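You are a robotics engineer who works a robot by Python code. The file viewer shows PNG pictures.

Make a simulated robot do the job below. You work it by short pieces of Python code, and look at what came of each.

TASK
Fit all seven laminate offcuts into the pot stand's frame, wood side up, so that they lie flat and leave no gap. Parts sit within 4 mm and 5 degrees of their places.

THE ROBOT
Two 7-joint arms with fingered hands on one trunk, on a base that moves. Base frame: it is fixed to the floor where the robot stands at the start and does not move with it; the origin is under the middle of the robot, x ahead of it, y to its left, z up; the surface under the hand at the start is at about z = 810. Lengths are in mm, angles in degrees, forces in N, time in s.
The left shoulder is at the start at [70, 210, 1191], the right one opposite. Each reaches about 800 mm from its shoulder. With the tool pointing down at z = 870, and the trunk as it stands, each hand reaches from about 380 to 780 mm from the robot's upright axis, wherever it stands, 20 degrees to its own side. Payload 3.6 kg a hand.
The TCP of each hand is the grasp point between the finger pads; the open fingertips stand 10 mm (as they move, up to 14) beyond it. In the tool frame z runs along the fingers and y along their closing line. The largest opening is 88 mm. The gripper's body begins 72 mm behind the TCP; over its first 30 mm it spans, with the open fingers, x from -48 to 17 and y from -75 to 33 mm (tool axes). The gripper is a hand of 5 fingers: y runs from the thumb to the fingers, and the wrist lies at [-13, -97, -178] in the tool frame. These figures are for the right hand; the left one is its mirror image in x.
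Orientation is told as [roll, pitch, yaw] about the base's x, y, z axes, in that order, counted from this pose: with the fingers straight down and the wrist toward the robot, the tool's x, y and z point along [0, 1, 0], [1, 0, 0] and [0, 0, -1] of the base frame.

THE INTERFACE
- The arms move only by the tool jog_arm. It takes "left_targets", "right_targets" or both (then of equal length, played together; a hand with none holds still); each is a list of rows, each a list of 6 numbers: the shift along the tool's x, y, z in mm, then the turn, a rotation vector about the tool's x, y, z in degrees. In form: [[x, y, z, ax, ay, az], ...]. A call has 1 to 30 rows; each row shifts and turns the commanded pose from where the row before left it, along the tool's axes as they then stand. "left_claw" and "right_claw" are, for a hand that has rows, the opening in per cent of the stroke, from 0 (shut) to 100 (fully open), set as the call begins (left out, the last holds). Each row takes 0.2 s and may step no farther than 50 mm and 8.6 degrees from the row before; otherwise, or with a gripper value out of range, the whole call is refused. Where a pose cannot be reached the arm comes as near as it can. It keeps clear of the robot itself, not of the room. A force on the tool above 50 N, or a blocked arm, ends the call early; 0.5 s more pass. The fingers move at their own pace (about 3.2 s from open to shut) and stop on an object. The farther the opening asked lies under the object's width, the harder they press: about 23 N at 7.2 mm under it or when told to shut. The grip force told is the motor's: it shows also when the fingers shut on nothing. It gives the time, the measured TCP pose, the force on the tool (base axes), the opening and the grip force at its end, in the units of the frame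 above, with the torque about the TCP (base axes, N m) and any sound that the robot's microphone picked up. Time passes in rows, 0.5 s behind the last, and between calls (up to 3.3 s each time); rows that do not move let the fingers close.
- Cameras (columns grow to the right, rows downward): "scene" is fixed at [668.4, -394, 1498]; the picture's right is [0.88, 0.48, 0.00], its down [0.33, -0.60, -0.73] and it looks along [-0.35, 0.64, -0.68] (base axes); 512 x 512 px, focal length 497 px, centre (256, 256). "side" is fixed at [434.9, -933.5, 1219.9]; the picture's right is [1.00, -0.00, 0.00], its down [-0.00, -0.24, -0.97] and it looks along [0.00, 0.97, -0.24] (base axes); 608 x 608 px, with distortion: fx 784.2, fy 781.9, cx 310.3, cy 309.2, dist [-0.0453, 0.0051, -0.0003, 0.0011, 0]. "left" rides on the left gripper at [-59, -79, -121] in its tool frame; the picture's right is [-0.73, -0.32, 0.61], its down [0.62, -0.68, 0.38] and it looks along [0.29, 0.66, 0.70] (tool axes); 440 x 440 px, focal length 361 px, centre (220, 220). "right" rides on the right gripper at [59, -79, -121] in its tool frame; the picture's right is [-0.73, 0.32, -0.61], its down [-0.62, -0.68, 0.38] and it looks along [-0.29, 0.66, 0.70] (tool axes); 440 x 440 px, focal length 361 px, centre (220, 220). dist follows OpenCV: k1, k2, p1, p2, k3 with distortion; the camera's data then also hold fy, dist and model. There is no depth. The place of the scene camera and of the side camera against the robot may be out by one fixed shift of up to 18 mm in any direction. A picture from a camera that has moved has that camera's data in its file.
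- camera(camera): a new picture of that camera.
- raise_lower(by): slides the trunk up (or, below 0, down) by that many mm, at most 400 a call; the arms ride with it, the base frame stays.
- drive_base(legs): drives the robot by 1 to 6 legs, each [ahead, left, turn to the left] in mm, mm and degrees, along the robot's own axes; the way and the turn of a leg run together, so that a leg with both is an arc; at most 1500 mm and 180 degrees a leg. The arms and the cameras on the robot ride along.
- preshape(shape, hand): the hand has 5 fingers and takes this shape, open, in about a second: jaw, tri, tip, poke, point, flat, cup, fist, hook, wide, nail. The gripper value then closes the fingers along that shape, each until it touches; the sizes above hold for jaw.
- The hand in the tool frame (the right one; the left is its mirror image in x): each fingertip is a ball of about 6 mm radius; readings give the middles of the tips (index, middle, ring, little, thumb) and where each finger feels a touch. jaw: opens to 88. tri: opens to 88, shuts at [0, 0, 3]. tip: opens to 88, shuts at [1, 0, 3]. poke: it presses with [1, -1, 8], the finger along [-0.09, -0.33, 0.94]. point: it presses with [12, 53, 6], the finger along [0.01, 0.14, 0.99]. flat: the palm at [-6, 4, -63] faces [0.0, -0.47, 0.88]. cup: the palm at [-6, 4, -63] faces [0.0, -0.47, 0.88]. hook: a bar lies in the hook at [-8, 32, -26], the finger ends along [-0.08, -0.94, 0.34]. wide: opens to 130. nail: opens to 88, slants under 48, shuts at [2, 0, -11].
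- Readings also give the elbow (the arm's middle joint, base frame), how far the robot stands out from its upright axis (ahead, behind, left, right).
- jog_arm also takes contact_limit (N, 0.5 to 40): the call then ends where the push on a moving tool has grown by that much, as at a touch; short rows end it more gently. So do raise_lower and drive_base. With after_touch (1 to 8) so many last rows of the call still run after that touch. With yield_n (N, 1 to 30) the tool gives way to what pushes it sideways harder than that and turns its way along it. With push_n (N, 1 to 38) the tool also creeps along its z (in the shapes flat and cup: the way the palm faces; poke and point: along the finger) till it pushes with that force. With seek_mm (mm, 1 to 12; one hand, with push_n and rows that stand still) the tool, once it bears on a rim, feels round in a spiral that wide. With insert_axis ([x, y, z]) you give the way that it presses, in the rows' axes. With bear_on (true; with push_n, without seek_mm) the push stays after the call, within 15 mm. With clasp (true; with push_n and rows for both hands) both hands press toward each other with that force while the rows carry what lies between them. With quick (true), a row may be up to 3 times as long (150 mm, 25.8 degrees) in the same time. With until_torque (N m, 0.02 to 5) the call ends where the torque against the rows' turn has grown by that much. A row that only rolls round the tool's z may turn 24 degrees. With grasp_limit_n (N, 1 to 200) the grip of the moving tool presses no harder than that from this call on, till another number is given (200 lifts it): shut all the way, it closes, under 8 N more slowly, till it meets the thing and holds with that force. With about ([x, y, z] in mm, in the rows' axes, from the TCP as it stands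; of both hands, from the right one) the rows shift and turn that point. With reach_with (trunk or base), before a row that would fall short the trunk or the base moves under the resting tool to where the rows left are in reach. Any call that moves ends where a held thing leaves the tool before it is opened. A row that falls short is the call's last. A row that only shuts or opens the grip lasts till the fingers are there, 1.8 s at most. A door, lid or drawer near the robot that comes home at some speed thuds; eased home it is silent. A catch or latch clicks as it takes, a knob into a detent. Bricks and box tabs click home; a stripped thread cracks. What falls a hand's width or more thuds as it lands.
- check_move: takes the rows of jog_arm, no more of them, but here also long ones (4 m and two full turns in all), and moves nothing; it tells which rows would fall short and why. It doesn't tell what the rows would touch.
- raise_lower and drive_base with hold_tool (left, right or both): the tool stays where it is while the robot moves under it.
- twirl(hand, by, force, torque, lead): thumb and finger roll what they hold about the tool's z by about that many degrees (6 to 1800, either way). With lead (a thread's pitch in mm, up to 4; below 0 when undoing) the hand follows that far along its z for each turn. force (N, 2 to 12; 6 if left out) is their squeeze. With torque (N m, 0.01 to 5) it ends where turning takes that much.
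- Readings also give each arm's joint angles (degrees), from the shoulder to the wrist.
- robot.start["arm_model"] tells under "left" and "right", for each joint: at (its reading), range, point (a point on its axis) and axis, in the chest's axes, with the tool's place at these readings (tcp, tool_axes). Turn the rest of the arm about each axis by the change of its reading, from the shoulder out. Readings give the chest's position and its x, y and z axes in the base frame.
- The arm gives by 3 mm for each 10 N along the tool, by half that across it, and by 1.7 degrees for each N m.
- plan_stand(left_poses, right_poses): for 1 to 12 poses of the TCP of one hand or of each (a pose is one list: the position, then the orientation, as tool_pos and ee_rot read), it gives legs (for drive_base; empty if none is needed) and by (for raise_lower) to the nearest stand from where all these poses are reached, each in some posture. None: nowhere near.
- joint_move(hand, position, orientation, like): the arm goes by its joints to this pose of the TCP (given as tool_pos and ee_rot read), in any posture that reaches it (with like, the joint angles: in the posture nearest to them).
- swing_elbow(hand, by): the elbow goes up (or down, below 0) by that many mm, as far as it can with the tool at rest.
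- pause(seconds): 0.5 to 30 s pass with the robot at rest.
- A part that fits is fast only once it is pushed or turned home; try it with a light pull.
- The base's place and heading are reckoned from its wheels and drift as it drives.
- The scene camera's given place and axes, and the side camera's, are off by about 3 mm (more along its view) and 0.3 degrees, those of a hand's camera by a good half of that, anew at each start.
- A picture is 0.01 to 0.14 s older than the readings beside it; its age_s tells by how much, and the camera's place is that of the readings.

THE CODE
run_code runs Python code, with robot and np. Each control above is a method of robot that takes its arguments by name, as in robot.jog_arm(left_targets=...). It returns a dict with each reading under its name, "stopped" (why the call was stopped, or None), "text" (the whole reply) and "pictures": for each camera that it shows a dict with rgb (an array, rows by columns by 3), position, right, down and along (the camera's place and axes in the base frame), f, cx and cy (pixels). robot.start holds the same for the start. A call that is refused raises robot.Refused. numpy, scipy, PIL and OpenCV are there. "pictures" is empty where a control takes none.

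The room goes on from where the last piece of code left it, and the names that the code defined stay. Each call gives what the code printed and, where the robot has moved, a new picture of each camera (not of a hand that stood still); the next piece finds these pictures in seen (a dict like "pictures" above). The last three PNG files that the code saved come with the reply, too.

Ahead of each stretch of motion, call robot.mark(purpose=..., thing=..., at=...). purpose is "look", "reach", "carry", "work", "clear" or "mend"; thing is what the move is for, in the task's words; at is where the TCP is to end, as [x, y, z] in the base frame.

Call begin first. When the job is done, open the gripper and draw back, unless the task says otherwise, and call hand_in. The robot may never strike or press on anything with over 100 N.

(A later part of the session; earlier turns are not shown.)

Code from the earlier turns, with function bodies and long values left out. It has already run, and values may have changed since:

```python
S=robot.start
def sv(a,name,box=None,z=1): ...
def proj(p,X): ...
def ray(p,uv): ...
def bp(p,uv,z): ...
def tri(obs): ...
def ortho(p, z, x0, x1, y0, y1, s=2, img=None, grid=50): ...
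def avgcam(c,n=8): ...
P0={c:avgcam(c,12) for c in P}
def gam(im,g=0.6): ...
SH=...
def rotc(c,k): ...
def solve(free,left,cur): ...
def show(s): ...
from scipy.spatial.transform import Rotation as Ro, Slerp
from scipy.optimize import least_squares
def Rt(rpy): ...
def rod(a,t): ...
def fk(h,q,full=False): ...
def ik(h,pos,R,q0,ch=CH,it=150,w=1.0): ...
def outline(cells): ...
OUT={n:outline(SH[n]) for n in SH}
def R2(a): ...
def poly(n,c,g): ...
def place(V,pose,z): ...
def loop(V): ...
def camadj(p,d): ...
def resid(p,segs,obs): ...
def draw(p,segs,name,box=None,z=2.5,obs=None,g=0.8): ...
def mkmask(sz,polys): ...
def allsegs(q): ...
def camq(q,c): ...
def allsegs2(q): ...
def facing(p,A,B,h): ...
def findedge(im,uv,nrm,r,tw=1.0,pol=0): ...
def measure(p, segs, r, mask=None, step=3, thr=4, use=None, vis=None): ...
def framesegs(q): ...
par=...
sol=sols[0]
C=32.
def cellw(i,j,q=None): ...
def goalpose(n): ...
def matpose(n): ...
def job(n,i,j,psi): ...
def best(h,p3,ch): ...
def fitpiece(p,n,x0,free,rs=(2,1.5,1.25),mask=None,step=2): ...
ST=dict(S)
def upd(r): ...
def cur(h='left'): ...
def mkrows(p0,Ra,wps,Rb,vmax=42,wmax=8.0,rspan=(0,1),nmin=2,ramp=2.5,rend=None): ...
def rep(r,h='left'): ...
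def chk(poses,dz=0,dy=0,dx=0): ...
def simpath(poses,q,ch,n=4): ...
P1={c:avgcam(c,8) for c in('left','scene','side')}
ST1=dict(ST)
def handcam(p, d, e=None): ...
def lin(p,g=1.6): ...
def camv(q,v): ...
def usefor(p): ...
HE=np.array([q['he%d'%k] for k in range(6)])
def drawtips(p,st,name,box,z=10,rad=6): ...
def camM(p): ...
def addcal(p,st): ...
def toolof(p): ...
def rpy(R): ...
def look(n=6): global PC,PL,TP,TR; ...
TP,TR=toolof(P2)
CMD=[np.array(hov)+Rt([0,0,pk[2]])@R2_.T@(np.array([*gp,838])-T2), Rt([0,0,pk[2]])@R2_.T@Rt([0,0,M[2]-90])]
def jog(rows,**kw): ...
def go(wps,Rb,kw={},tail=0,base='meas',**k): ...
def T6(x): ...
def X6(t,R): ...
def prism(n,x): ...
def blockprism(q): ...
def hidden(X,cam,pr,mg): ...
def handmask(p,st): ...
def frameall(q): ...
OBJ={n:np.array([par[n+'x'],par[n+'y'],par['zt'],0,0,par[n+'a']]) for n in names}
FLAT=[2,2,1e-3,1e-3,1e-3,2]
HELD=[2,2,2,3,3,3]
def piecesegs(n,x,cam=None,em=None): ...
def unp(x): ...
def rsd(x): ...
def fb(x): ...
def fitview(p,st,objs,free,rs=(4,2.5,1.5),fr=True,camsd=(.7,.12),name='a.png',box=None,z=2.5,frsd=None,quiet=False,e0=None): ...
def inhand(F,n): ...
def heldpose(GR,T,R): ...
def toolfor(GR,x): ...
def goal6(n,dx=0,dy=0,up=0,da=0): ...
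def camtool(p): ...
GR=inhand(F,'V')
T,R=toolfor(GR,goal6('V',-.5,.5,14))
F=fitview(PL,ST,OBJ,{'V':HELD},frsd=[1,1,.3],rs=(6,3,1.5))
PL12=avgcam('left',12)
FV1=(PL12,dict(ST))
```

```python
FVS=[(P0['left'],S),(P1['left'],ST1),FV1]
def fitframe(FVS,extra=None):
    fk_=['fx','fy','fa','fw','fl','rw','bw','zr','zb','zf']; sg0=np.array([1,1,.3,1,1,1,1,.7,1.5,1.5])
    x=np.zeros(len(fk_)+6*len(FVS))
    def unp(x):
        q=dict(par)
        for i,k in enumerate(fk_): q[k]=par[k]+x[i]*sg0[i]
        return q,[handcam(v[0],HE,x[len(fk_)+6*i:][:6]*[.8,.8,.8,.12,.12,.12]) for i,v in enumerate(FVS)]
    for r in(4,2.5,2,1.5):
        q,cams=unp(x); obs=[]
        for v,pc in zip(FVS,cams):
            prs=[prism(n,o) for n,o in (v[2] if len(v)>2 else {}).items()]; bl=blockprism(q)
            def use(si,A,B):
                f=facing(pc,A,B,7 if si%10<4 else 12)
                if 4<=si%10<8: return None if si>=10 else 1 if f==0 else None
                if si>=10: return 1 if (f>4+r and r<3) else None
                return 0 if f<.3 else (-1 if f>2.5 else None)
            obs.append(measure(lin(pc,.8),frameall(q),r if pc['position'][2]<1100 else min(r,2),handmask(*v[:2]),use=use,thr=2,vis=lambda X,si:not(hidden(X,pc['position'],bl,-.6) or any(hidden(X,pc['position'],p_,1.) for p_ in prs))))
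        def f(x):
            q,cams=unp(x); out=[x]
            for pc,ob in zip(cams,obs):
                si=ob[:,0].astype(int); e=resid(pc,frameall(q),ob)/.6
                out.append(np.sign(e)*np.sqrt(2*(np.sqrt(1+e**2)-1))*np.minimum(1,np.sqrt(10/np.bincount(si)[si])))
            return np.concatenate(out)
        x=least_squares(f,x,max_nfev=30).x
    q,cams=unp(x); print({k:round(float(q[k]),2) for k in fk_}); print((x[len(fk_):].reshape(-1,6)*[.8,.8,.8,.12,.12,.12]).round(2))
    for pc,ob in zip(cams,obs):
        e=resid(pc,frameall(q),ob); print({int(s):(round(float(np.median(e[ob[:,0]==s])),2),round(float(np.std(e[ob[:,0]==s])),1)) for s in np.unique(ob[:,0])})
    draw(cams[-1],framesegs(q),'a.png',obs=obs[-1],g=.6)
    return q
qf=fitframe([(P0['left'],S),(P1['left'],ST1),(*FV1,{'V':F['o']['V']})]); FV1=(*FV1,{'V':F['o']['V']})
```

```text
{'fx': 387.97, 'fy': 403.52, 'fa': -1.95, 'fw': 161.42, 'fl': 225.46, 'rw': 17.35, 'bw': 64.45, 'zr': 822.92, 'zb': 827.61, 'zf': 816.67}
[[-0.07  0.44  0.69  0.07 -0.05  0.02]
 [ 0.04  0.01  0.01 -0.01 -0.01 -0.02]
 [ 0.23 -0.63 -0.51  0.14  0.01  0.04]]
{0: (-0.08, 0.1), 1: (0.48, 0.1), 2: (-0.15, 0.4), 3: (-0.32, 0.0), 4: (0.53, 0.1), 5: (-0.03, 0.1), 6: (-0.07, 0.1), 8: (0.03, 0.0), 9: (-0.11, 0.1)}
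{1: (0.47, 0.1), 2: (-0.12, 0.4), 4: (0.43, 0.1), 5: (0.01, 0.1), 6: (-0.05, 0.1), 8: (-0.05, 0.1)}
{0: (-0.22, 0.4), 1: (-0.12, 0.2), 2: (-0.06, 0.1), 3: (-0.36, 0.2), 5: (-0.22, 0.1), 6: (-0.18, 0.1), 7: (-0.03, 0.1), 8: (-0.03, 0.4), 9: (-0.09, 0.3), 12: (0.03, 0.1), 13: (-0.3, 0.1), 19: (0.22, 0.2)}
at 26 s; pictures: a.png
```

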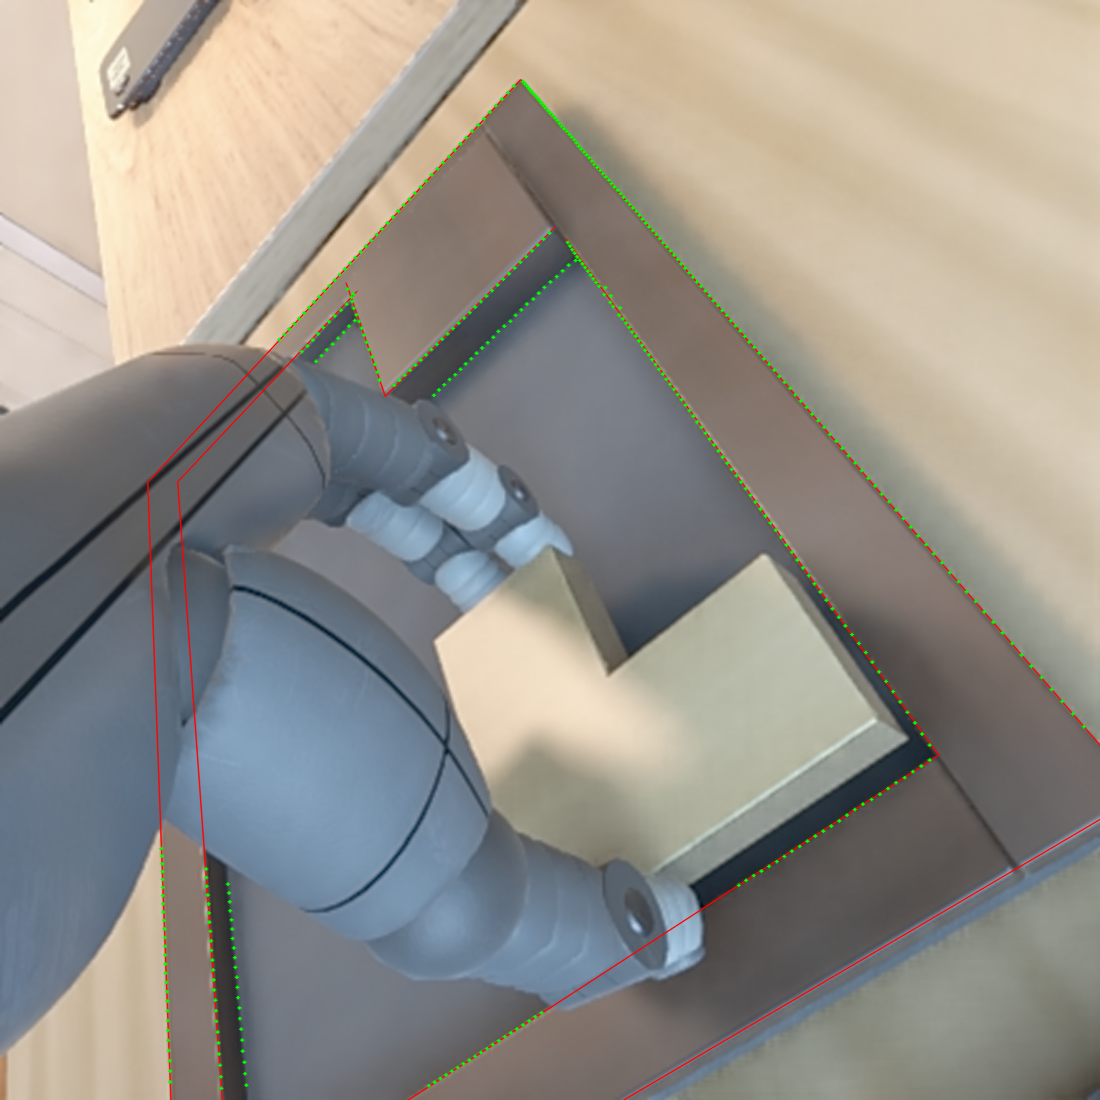

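```python
par.update(qf); par['zf']=816.3; par['zb']=827.8
import inspect
def fitview(p,st,objs,free,rs=(4,2.5,1.5),fr=True,camsd=(.9,.12),name='a.png',box=None,z=2.5,frsd=None,quiet=False,e0=None,held=None):
    # free: {piece: six prior sigmas}; the held piece rides with the camera's correction
    mask=handmask(p,st); fn=list(free); x=np.zeros(6+6*len(fn)+3)
    sig=np.r_[[camsd[0]]*3,[camsd[1]]*3,np.ravel([free[n] for n in fn]),frsd or [1e-3]*3]
    if e0 is not None: x[:6]=e0/sig[:6]
    act=list(objs); img=gam(p['rgb'],.8)
    def unpack(x):
        x=x*sig; o=dict(objs); q=dict(par); q['fx']+=x[-3];q['fy']+=x[-2];q['fa']+=x[-1]
        if held: o[held[0]]=heldpose(held[1],*toolof(camadj(p,x[:6])))
        for k,n in enumerate(fn): o[n]=o[n]+x[6+6*k:12+6*k]
        sg={n:piecesegs(n,o[n],p['position']) for n in act}
        if fr: sg['#']=frameall(q)
        return handcam(p,HE,x[:6]),o,sg,q
    for r in rs:
        act=list(objs)
        pc,o,sg,q=unpack(x); prs={n:prism(n,o[n]) for n in o}; prs['#']=blockprism(q); ob={}
        for k,pr_ in enumerate(rimprisms(q)): prs['r%d'%k]=pr_
        for n in sg:
            nt=len(sg[n])//2
            def use(si,A,B):
                f=facing(pc,A,B,7 if n=='#' and si%nt<4 else 12)
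                if n=='#' and 4<=si%nt<8: return None if si>=nt else 1 if f==0 else None
                if si>=nt: return (1 if n=='#' else 0) if (f>3+r and r<3) else None
                return 0 if f<.3 else (-1 if f>2.5 else None)
            vis=lambda X,si:not any(hidden(X,pc['position'],prs[m],-.6 if (m==n or (n=='#' and m[0]=='r')) else 1.0) for m in prs)
            b=measure(dict(pc,rgb=img),sg[n],r,mask,use=use,vis=vis,thr=2.2)
            if len(b): ob[n]=b
        act=[n for n in objs if n in ob]
        def f(x):
            pc,o,sg,q=unpack(x); out=[x]
            for n in ob:
                si=ob[n][:,0].astype(int); e=resid(pc,sg[n],ob[n])/np.where(si>=len(sg[n])//2,.8,.5)
                out.append(np.sign(e)*np.sqrt(np.log1p(e**2) if r<3 else 2*(np.sqrt(1+e**2)-1))*np.minimum(1,np.sqrt(8/np.bincount(si)[si])))
            return np.concatenate(out)
        rr=least_squares(f,x,max_nfev=30); x=rr.x
    act=list(objs)
    pc,o,sg,q=unpack(x); sd=np.sqrt(np.diag(np.linalg.inv(rr.jac.T@rr.jac)))*sig
    tool=toolof(camadj(p,(x*sig)[:6]))
    if not quiet:
        print('cam corr',(x*sig)[:6].round(2),{n:(len(ob[n]),round(float(np.median(abs(resid(pc,sg[n],ob[n])))),2)) for n in ob})
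        print('  tool',tool[0].round(2),rpy(tool[1]).round(2),' - cmd',(tool[0]-CMD[0]).round(2),(rpy(tool[1])-rpy(CMD[1])).round(2))
        for k,n in enumerate(fn): print(' ',n,o[n].round(2),'d',(x*sig)[6+6*k:12+6*k].round(2),'sd',sd[6+6*k:12+6*k].round(2),*(('| off place',offplace(n,o[n],q).round(2)) if o[n][1]>350 else ()))
        if frsd: print('  frame d',(x*sig)[-3:].round(2))
    if name: draw(pc,[s for n in sg for s in sg[n][:len(sg[n])//2]],name,box,z,np.vstack(list(ob.values())),g=.7)
    return dict(pc=pc,o=o,e=(x*sig)[:6],tool=tool,ob=ob,sg=sg,q=q)
def rimprisms(q):
    w,l,b=q['fw']/2,q['fl']/2,q['rw']; T=T6([q['fx'],q['fy'],q['zr'],0,0,q['fa']])
    rc=lambda x0,x1,y0,y1:(np.array([(64+x0,96+y0),(64+x1,96+y0),(64+x1,96+y1),(64+x0,96+y1)],np.float32),*T)
    return [rc(w,w+b,-l-b,l+b),rc(-w-b,-w,-l-b,l+b),rc(-w-b,w+b,l,l+b),rc(-w-b,w+b,-l-b,-l)]
COM={n:np.r_[np.mean(SH[n],0)*C,0] for n in SH}
def offplace(n,x,q=None):
    q=q or par; t,R=T6(x); c=t+R@COM[n]; g=cellw(*np.mean(list(sol[n][2]),0),q)
    Rg=Ro.from_euler('z',q['fa']+90*sol[n][0],degrees=True).as_matrix()
    return np.r_[R2(-q['fa'])@(c[:2]-g),c[2]-q['zb'],np.degrees(Ro.from_matrix(R@Rg.T).as_rotvec())]
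def goal6(n,dx=0,dy=0,up=0,rx=0,ry=0,da=0):
    R=Ro.from_rotvec(np.radians([rx,ry,da])).as_matrix()@Ro.from_euler('z',par['fa']+90*sol[n][0],degrees=True).as_matrix()
    c=np.r_[cellw(*np.mean(list(sol[n][2]),0))+R2(par['fa'])@[dx,dy],par['zb']+up]
    return X6(c-R@COM[n],R)
HS=[.5,.5,.4,.7,.7,.5]
F=fitview(PL12,ST,OBJ,{'V':HS},held=('V',GR),name=None); G1=inhand(F,'V')
T,R=toolfor(G1,goal6('V',-.5,.5,5.3))
r=go([T],R,dict(contact_limit=2.5),base='cmd',vmax=3,rend=3,ramp=1)
F=fitview(PL,ST,OBJ,{'V':HS},held=('V',GR))
```

```text
cam corr [ 0.16 -0.57 -0.34  0.1  -0.03  0.05] {'V': (155, 0.13), '#': (452, 0.19)}
  tool [488.75 416.68 839.1 ] [ 0.1  -0.17 88.23]  - cmd [-0.15  0.46 -1.19] [ 0.13 -0.01 -0.19]
  V [516.86 431.62 841.09  -0.32   0.79 177.93] d [ 0.11  0.03  0.52 -0.32  0.92  0.14] sd [0.1  0.16 0.23 0.34 0.28 0.14] | off place [-0.18  0.51 12.88  0.29 -0.8  -0.12]
4 rows; aim [488.4  416.65 831.58] [ 0.89  0.15 88.35]
t 27.7 stopped: stopped in row 4 (left hand): the force on the tool changed by as much as was asked; the commanded pose now lies on the row's line, as far along as the tool got
{'tool_pos': [489.0, 415.3, 833.5], 'ee_rot': [1.1, 0.5, 87.9], 'ft_force': [-0.1, 0.5, 1.2], 'moment': [-0.1, -0.01, -0.02], 'opening': 56.9, 'gripper_force': 9.1, 'shape': 'tri', 'fingertips': [[-7.8, 34.7, 3.9], [7.4, 34.6, 3.1], [20.8, -4.1, -55.6], [30.9, -4.7, -58.8], [0.0, -36.0, 1.7]], 'touch': [[-6.8, 31.2, 2.9], [7.6, 31.6, 2.9], None, None, [-0.9, -33.3, 2.9]], 'joint angles': [63.4, 47.7, -105.7, 74.1, 48.5, -75.3, 134.9], 'elbow': [267.6, 416.9, 1199.6]} chest [2.4, -2.1, 1306.5] {"left joints allow a turn about the tool's z of": [170.0, -50.0], 'stopped in row 4 (left hand)': "the force on the tool changed by as much as was asked; the commanded pose now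 lies on the row's line, as far along as the tool got"}
tool by cam [488.18 416.4  832.61] [ 1.13  0.49 88.15] | read [489.0, 415.3, 833.5] [1.1, 0.5, 87.9] | cam spread [0. 0. 0.]
cam-cmd [-0.21 -0.25  1.03] [ 0.24  0.35 -0.2 ]
cam corr [ 0.65 -0.43 -0.33  0.05 -0.04 -0.02] {'V': (127, 0.18), '#': (311, 0.15)}
  tool [488.95 416.11 832.32] [ 1.1   0.44 88.13]  - cmd [ 0.55 -0.54  0.74] [ 0.21  0.29 -0.23]
  V [517.11 430.87 833.72   0.33  -0.13 177.85] d [ 0.11 -0.12  0.58 -0.28  0.99  0.18] sd [0.12 0.21 0.26 0.42 0.29 0.14] | off place [ 0.06 -0.2   6.1  -0.33  0.15 -0.2 ]
at 28 s; pictures: scene, left, side, a.png
```

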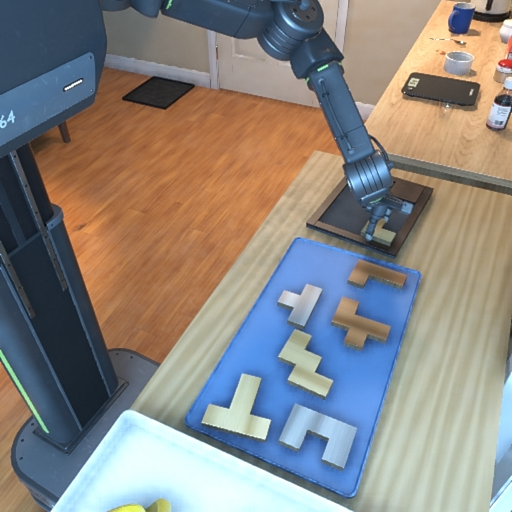

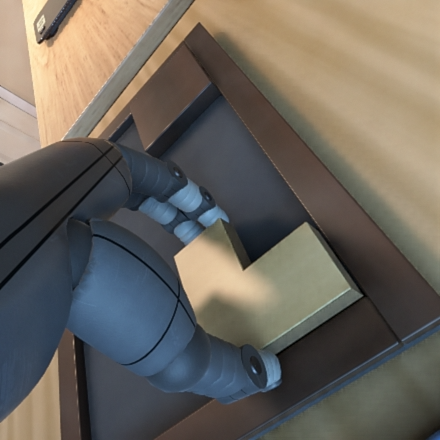

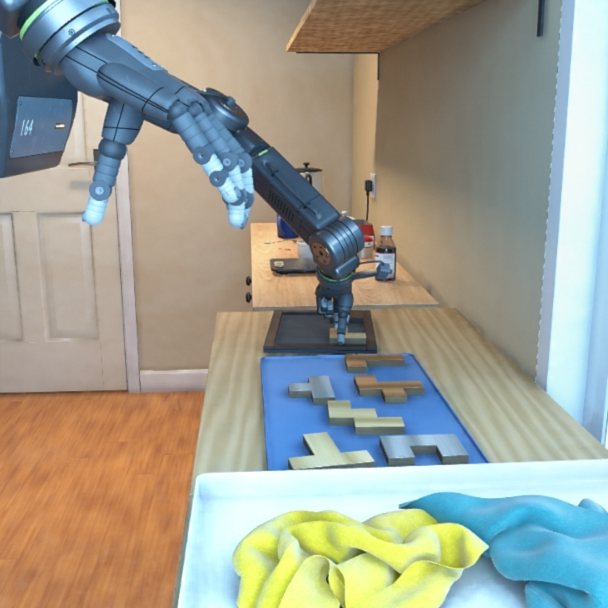

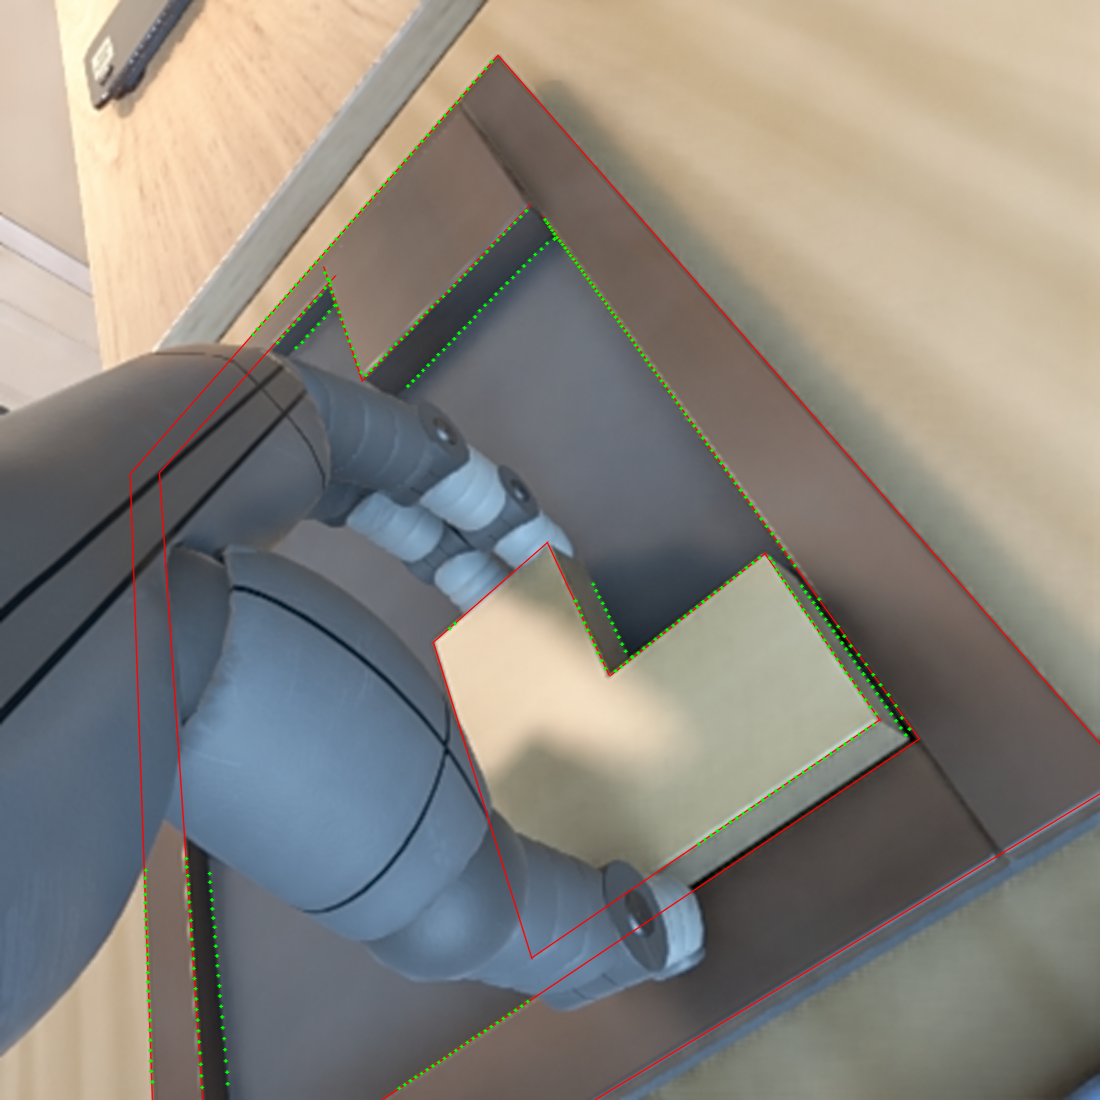

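```python
def measure(p,segs,r,mask=None,step=3,thr=4,use=None,vis=None):
    im=np.asarray(p['rgb'],float); H,W=im.shape[:2]; obs=[]; ts=np.linspace(0,1,400)
    for si,(A,B) in enumerate(segs):
        X=A+np.outer(ts,B-A); uv=proj(p,X)
        ok=((X-p['position'])@p['along']>20)&(uv[:,0]>2)&(uv[:,0]<W-2)&(uv[:,1]>2)&(uv[:,1]<H-2)
        if ok.sum()<3: continue
        t_=ts[ok]; X=X[ok]; uv=uv[ok]; s=np.linalg.norm(uv-uv[0],axis=1); L=s[-1]
        if L<7: continue
        pol=0 if use is None else use(si,X[0],X[-1])
        if pol is None: continue
        tg=(uv[-1]-uv[0])/L; n=np.array([tg[1],-tg[0]]); d=(B-A)/np.linalg.norm(B-A)
        if (proj(p,X[0]+np.array([d[1],-d[0],0]))-uv[0])@n<0: n=-n
        for t in np.interp(np.linspace(3,L-3,max(1,int((L-6)/step)+1)),s,t_):
            Y=A+(B-A)*t; u=proj(p,Y)
            if mask is not None and mask[int(u[1]),int(u[0])]: continue
            if vis is not None and not vis(Y,si): continue
            e=findedge(im,u,n,r,pol=pol)
            if e and e[1]>thr: obs.append((si,t,*(u+n*e[0]),*n,e[1]))
    return np.array(obs).reshape(-1,7)
CMD[0][2]=832.0
robot.mark(purpose='clear',thing='small corner laminate offcut',at=[float(v) for v in CMD[0]])
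r=jog([[0,0,-.3,0,0,0],[0.]*6],left_claw=77)
OBJ['V']=goal6('V')
F=fitview(PL,ST,OBJ,{'V':[1.5,1.5,.5,.5,.5,1.5]},rs=(6,3,1.5))
```

```text
t 29.1 stopped: None
{'tool_pos': [488.7, 415.5, 833.0], 'ee_rot': [1.1, 0.4, 88.0], 'ft_force': [-0.2, -0.4, -0.8], 'moment': [0.0, -0.02, 0.04], 'opening': 67.3, 'gripper_force': 0.0, 'shape': 'tri', 'fingertips': [[-7.0, 39.6, 3.0], [6.9, 40.1, 3.0], [20.8, -4.1, -55.6], [30.9, -4.7, -58.8], [-0.6, -41.4, 1.4]], 'joint angles': [63.4, 47.6, -105.8, 74.1, 48.4, -75.4, 135.0], 'elbow': [267.6, 416.9, 1199.6]} chest [2.5, -1.9, 1306.5] {"left joints allow a turn about the tool's z of": [170.0, -50.0]}
tool by cam [487.36 418.2  832.49] [ 0.98  0.46 88.11] | read [488.7, 415.5, 833.0] [1.1, 0.4, 88.0] | cam spread [0. 0. 0.]
cam-cmd [-1.04  1.54  0.19] [ 0.08  0.31 -0.24]
cam corr [ 1.42 -2.03 -1.06  0.12  0.11  0.05] {'V': (113, 0.28), '#': (458, 0.21)}
  tool [488.48 416.38 831.71] [ 1.09  0.34 88.16]  - cmd [ 0.08 -0.27 -0.59] [ 0.2   0.19 -0.19]
  V [516.95 428.54 829.65  -1.34  -0.84 176.68] d [-0.04 -2.61  1.85 -1.34 -0.84 -1.37] sd [0.13 0.24 0.34 0.41 0.31 0.15] | off place [-0.46 -2.09  1.67  1.38  0.77 -1.38]
at 29 s; pictures: scene, left, side, a.png
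```

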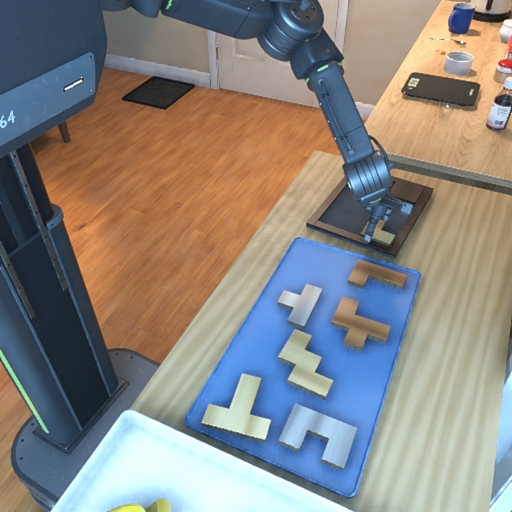

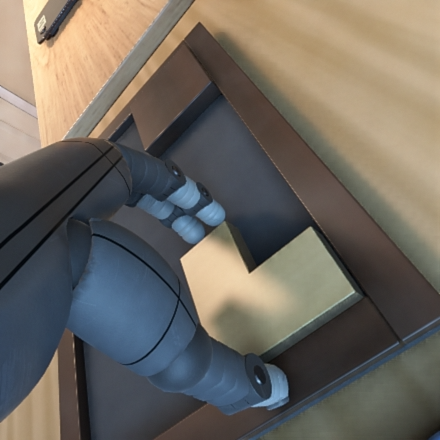

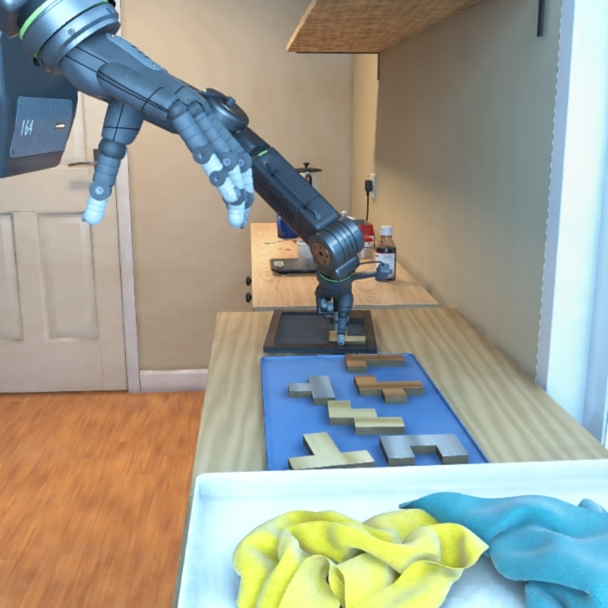

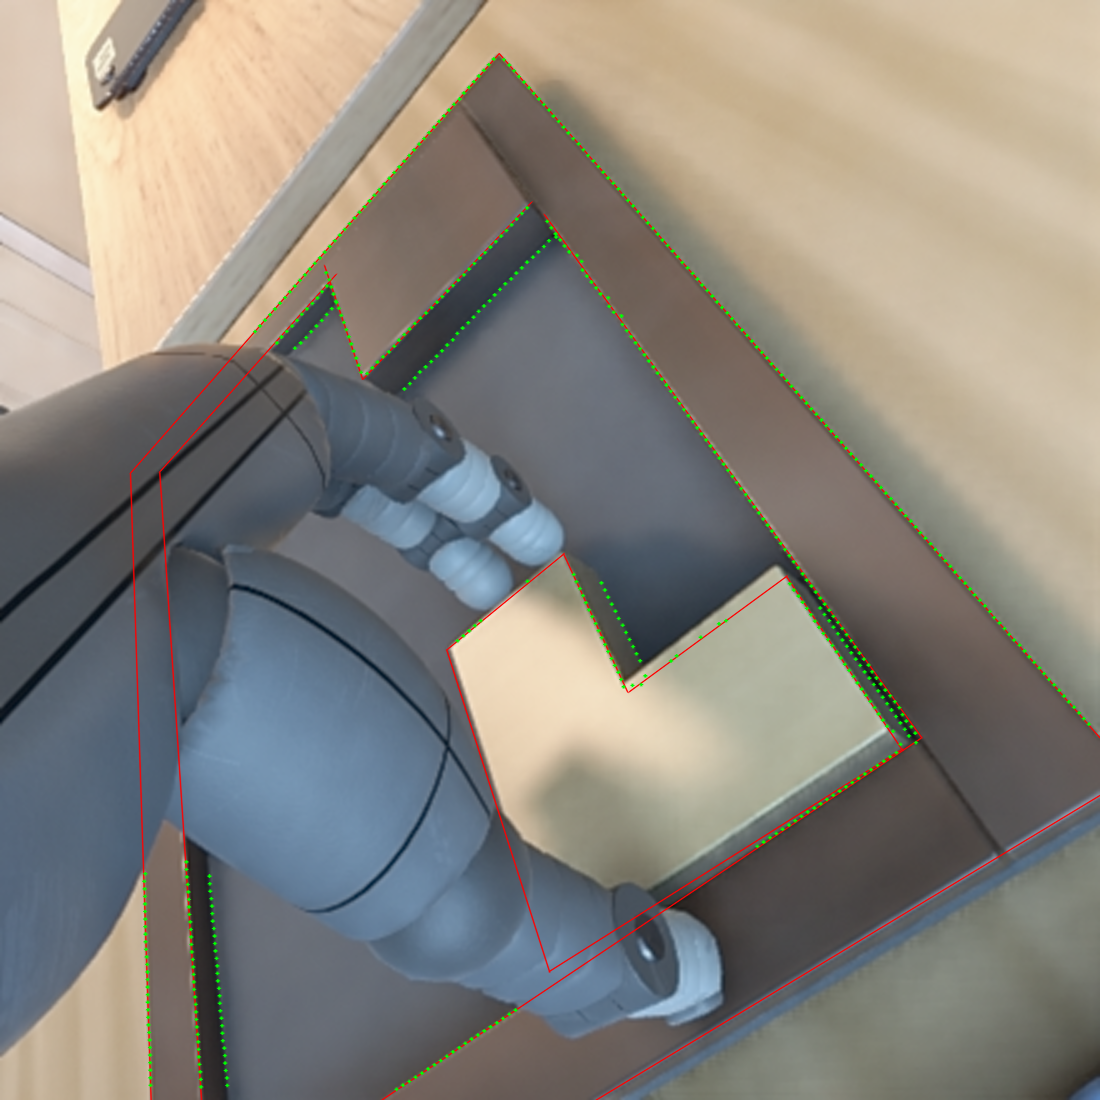

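```python
def frompts(n,pc,x0,pts):
    V=np.c_[poly(n,C,.35),np.zeros(len(OUT[n][0]))]; pts=np.array(pts,float)
    f=lambda x:proj(pc,V@T6(x)[1].T+x[:3])
    idx=[np.argmin(np.linalg.norm(f(x0)-p,axis=1)) for p in pts]
    return least_squares(lambda x:np.r_[(f(x)[idx]-pts).ravel(),(x-x0)/20],x0).x
OBJ['V']=frompts('V',F['pc'],goal6('V'),np.array([(448,650),(563,553),(624,680),(778,566),(893,728)])/2.5)
F=fitview(PL,ST,OBJ,{'V':[3,3,3,5,5,3]},rs=(3,2,1.5),e0=F['e'],box=(160,190,400,420),z=4.5)
sv(gam(avgcam('side',2)['rgb']),'b.png',(300,290,390,360),12)
```

```text
cam corr [ 1.25 -2.07 -0.71  0.08  0.04  0.03] {'V': (139, 0.07), '#': (455, 0.23)}
  tool [488.49 416.27 831.93] [ 1.02  0.38 88.14]  - cmd [ 0.09 -0.38 -0.37] [ 0.13  0.23 -0.21]
  V [516.66 430.8  829.4    0.52   0.19 177.54] d [ 0.25 -0.66  1.49 -0.53  1.74 -0.51] sd [0.19 0.4  0.5  0.64 0.32 0.15] | off place [-0.5  -0.17  1.72 -0.52 -0.17 -0.52]
side noise 0.3932314209660665
at 29 s; pictures: a.png, b.png
```

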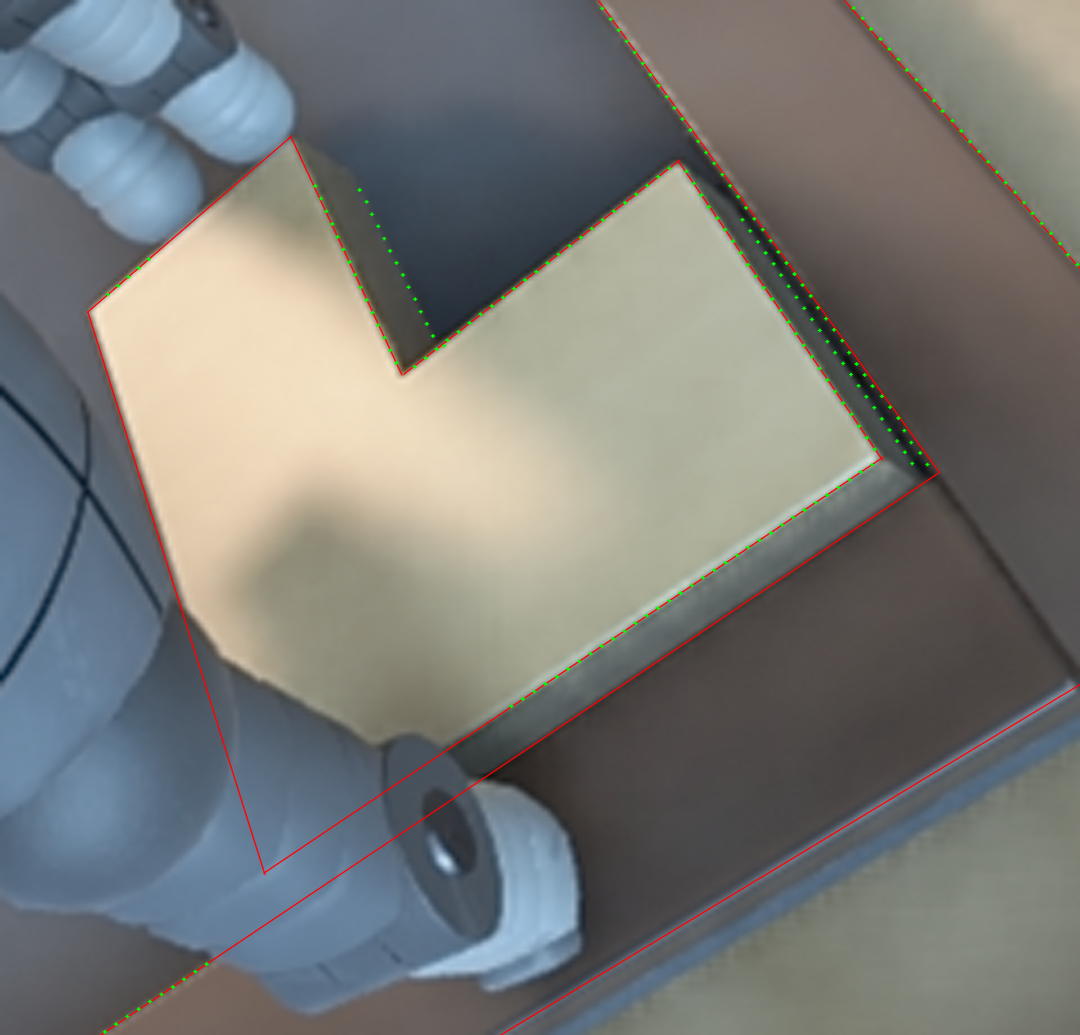

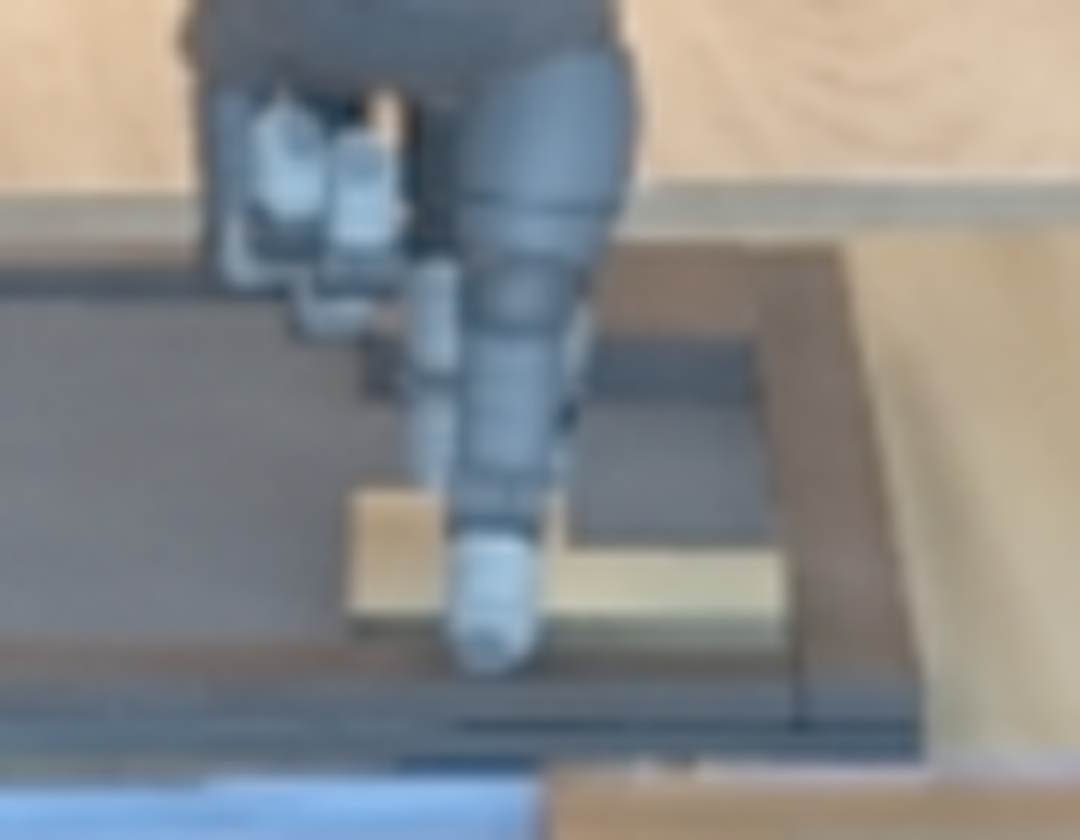

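```python
par.update(zf=816.9,zb=827.6,zp=828.9)
def offplace(n,x,q=None):
    q=q or par; t,R=T6(x); c=t+R@COM[n]; g=cellw(*np.mean(list(sol[n][2]),0),q)
    Rg=Ro.from_euler('z',q['fa']+90*sol[n][0],degrees=True).as_matrix()
    return np.r_[R2(-q['fa'])@(c[:2]-g),c[2]-q['zp'],np.degrees(Ro.from_matrix(R@Rg.T).as_rotvec())]
def goal6(n,dx=0,dy=0,up=0,rx=0,ry=0,da=0):
    R=Ro.from_rotvec(np.radians([rx,ry,da])).as_matrix()@Ro.from_euler('z',par['fa']+90*sol[n][0],degrees=True).as_matrix()
    c=np.r_[cellw(*np.mean(list(sol[n][2]),0))+R2(par['fa'])@[dx,dy],par['zp']+up]
    return X6(c-R@COM[n],R)
OBJ['V']=goal6('V',-.7,.2,0,0,0,-.5)
F=fitview(PL,ST,OBJ,{'V':FLAT},rs=(3,2,1.5),e0=F['e'],name=None); OBJ['V']=F['o']['V']
def rel(d,n=3,da=0,tail=0,**kw):
    d=np.r_[R2(par['fa'])@np.array(d[:2]),d[2]]
    return go([CMD[0]+d],Ro.from_euler('z',da,degrees=True).as_matrix()@CMD[1],kw,base='cmd',nmin=n,ramp=1,tail=tail)
robot.mark(purpose='work',thing='small corner laminate offcut',at=[float(v) for v in CMD[0]+[2.3,-1.8,0]])
r=jog([[0,0,-.3,0,0,0]],left_claw=65,grasp_limit_n=3)
r=rel([2.3,-1.6,0],n=3,tail=2)
OBJ['V']=goal6('V',.6,-.6)
F=fitview(PL,ST,OBJ,{'V':FLAT},rs=(4,2,1.5),frsd=[.5,.5,.2])
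```

```text
cam corr [ 1.27 -2.26 -0.84  0.12  0.09 -0.02] {'V': (138, 0.08), '#': (463, 0.23)}
  tool [488.49 416.22 831.91] [ 1.07  0.34 88.09]  - cmd [ 0.08 -0.44 -0.39] [ 0.18  0.19 -0.26]
  V [516.51 431.07 828.9    0.     0.   177.59] d [ 0.04 -0.11  0.    0.    0.    0.04] sd [0.1  0.11 0.   0.   0.   0.13] | off place [-0.65  0.08 -0.   -0.   -0.   -0.46]
t 30.2 stopped: None
{'tool_pos': [489.0, 415.5, 833.9], 'ee_rot': [1.1, 0.5, 88.0], 'ft_force': [-1.1, 0.1, 1.9], 'moment': [-0.09, 0.01, 0.01], 'opening': 59.7, 'gripper_force': 2.9, 'shape': 'tri', 'fingertips': [[-7.3, 35.2, 3.1], [7.5, 35.4, 3.5], [21.1, -6.4, -50.5], [29.9, -6.8, -54.1], [-0.6, -36.2, 3.0]], 'touch': [[-6.9, 30.7, 5.0], [7.3, 30.9, 5.3], None, None, [-0.7, -33.3, 5.8]], 'joint angles': [63.4, 47.7, -105.7, 74.1, 48.6, -75.3, 134.8], 'elbow': [267.6, 416.9, 1199.6]} chest [2.2, -2.2, 1306.5] {"left joints allow a turn about the tool's z of": [170.0, -50.0]}
tool by cam [488.67 416.65 833.55] [ 1.08  0.49 88.1 ] | read [489.0, 415.5, 833.9] [1.1, 0.5, 88.0] | cam spread [0. 0. 0.]
cam-cmd [ 0.26 -0.    0.95] [ 0.19  0.35 -0.25]
5 rows; aim [490.65 414.97 832.6 ] [ 0.89  0.15 88.35]
t 31.3 stopped: None
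{'tool_pos': [490.6, 414.8, 835.4], 'ee_rot': [1.1, 0.5, 88.0], 'ft_force': [-1.7, 0.6, 1.6], 'mean force': [-1.69, 1.57, 2.15], 'moment': [-0.02, 0.01, 0.03], 'opening': 58.0, 'gripper_force': 2.8, 'shape': 'tri', 'fingertips': [[-7.4, 36.4, 3.0], [7.5, 35.4, 3.5], [21.2, -4.9, -51.2], [29.8, -6.1, -55.1], [0.5, -35.8, 2.0]], 'touch': [[-6.7, 32.0, 5.1], [6.8, 31.9, 5.4], None, None, [0.5, -34.8, 6.1]], 'joint angles': [63.4, 47.2, -105.6, 73.5, 48.7, -75.5, 134.6], 'elbow': [272.1, 417.1, 1198.8]} chest [2.0, -1.8, 1306.5] {"left joints allow a turn about the tool's z of": [170.0, -50.0]}
tool by cam [490.63 416.15 833.33] [ 1.12  0.46 88.07] | read [490.6, 414.8, 835.4] [1.1, 0.5, 88.0] | cam spread [0. 0. 0.]
cam-cmd [-0.02  1.17  0.73] [ 0.23  0.32 -0.28]
cam corr [ 0.16 -0.83 -0.74  0.08  0.    0.04] {'V': (107, 0.06), '#': (306, 0.15)}
  tool [490.74 415.44 832.71] [ 1.12  0.38 88.11]  - cmd [0.09 0.47 0.11] [ 0.23  0.24 -0.25]
  V [517.97 430.19 828.9    0.     0.   177.35] d [ 0.41 -0.34  0.    0.    0.   -0.7 ] sd [0.44 0.46 0.   0.   0.   0.17] | off place [ 0.85 -0.98  0.   -0.   -0.   -0.73]
  frame d [-0.08  0.28  0.03]
at 31 s; pictures: scene, left, side, a.png
```

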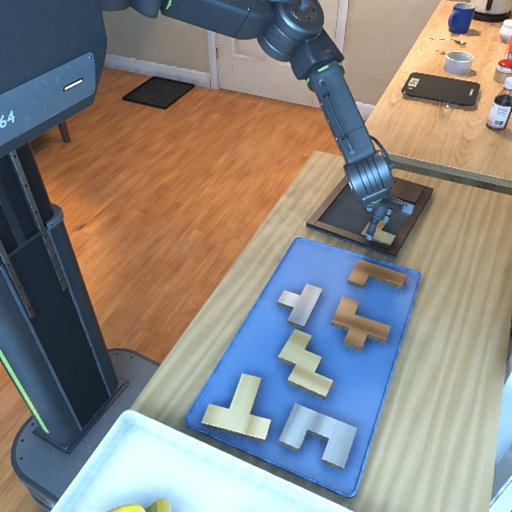

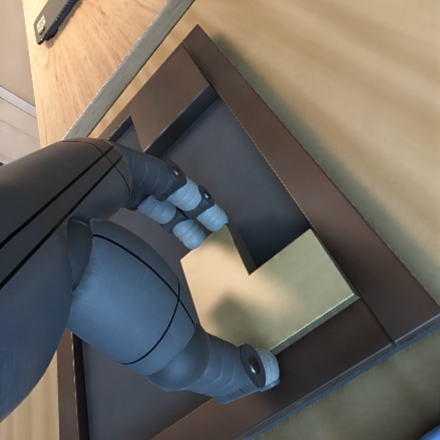

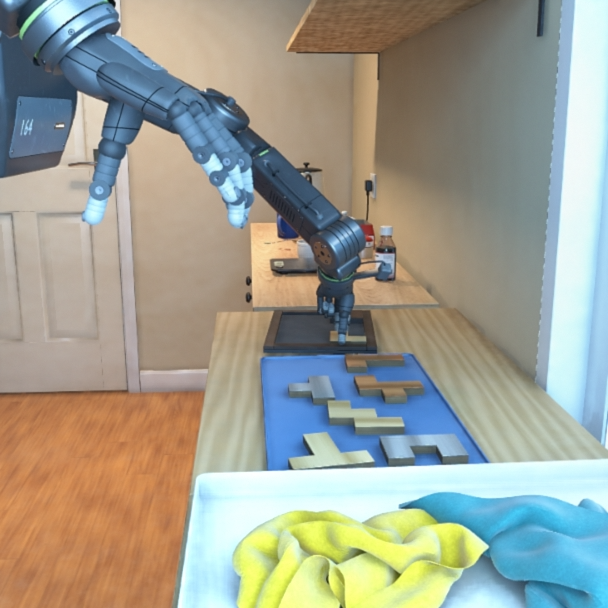

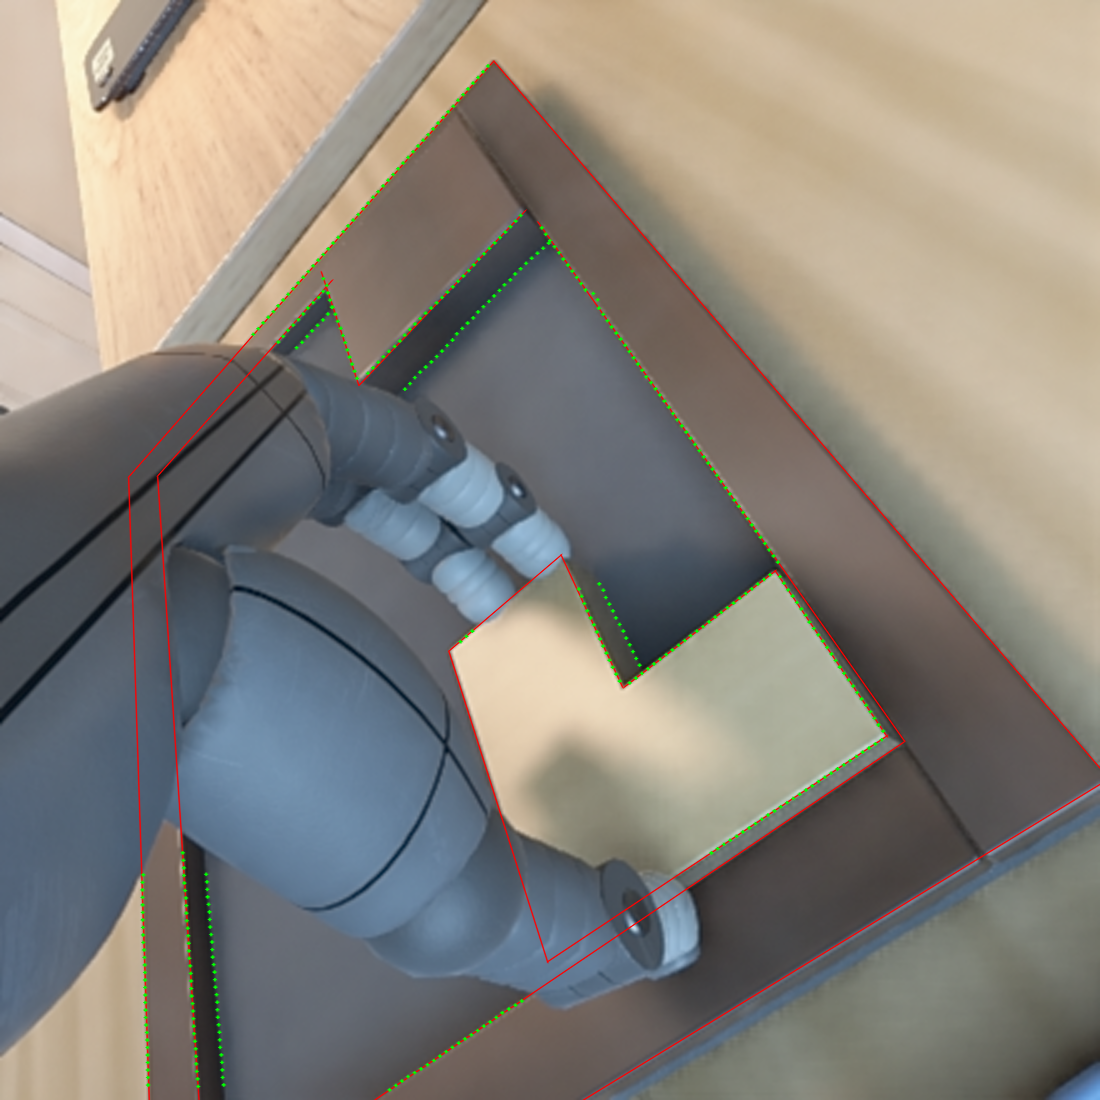

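```python
OBJ['V']=goal6('V',.8,-.9,0,0,0,-.5)
_facing=facing
def facing(p,A,B,h):
    f=_facing(p,A,B,h); return 0. if f<.25 else f
for dz in(0,-20,-35,-50):
    print(dz,chk([(490,415,870,88),(520,200,890,0),(565,-38,870,-86),(565,-38,824,-86),(565,-38,860,-86),(500,200,880,0),(420,403,850,88),(420,403,830,88)],dz).split('\n')[0])
```

```text
0 left hand would fall short: row 4 (row 4: the arm is stretched; short by 15.0 mm and 0.0 degrees; another posture of the arm reaches the last pose; with reach_with the robot looks for a place from which the rows are in reach)
-20 every row is in reach
-35 every row is in reach
-50 every row is in reach
at 31 s; pictures: scene, side
```

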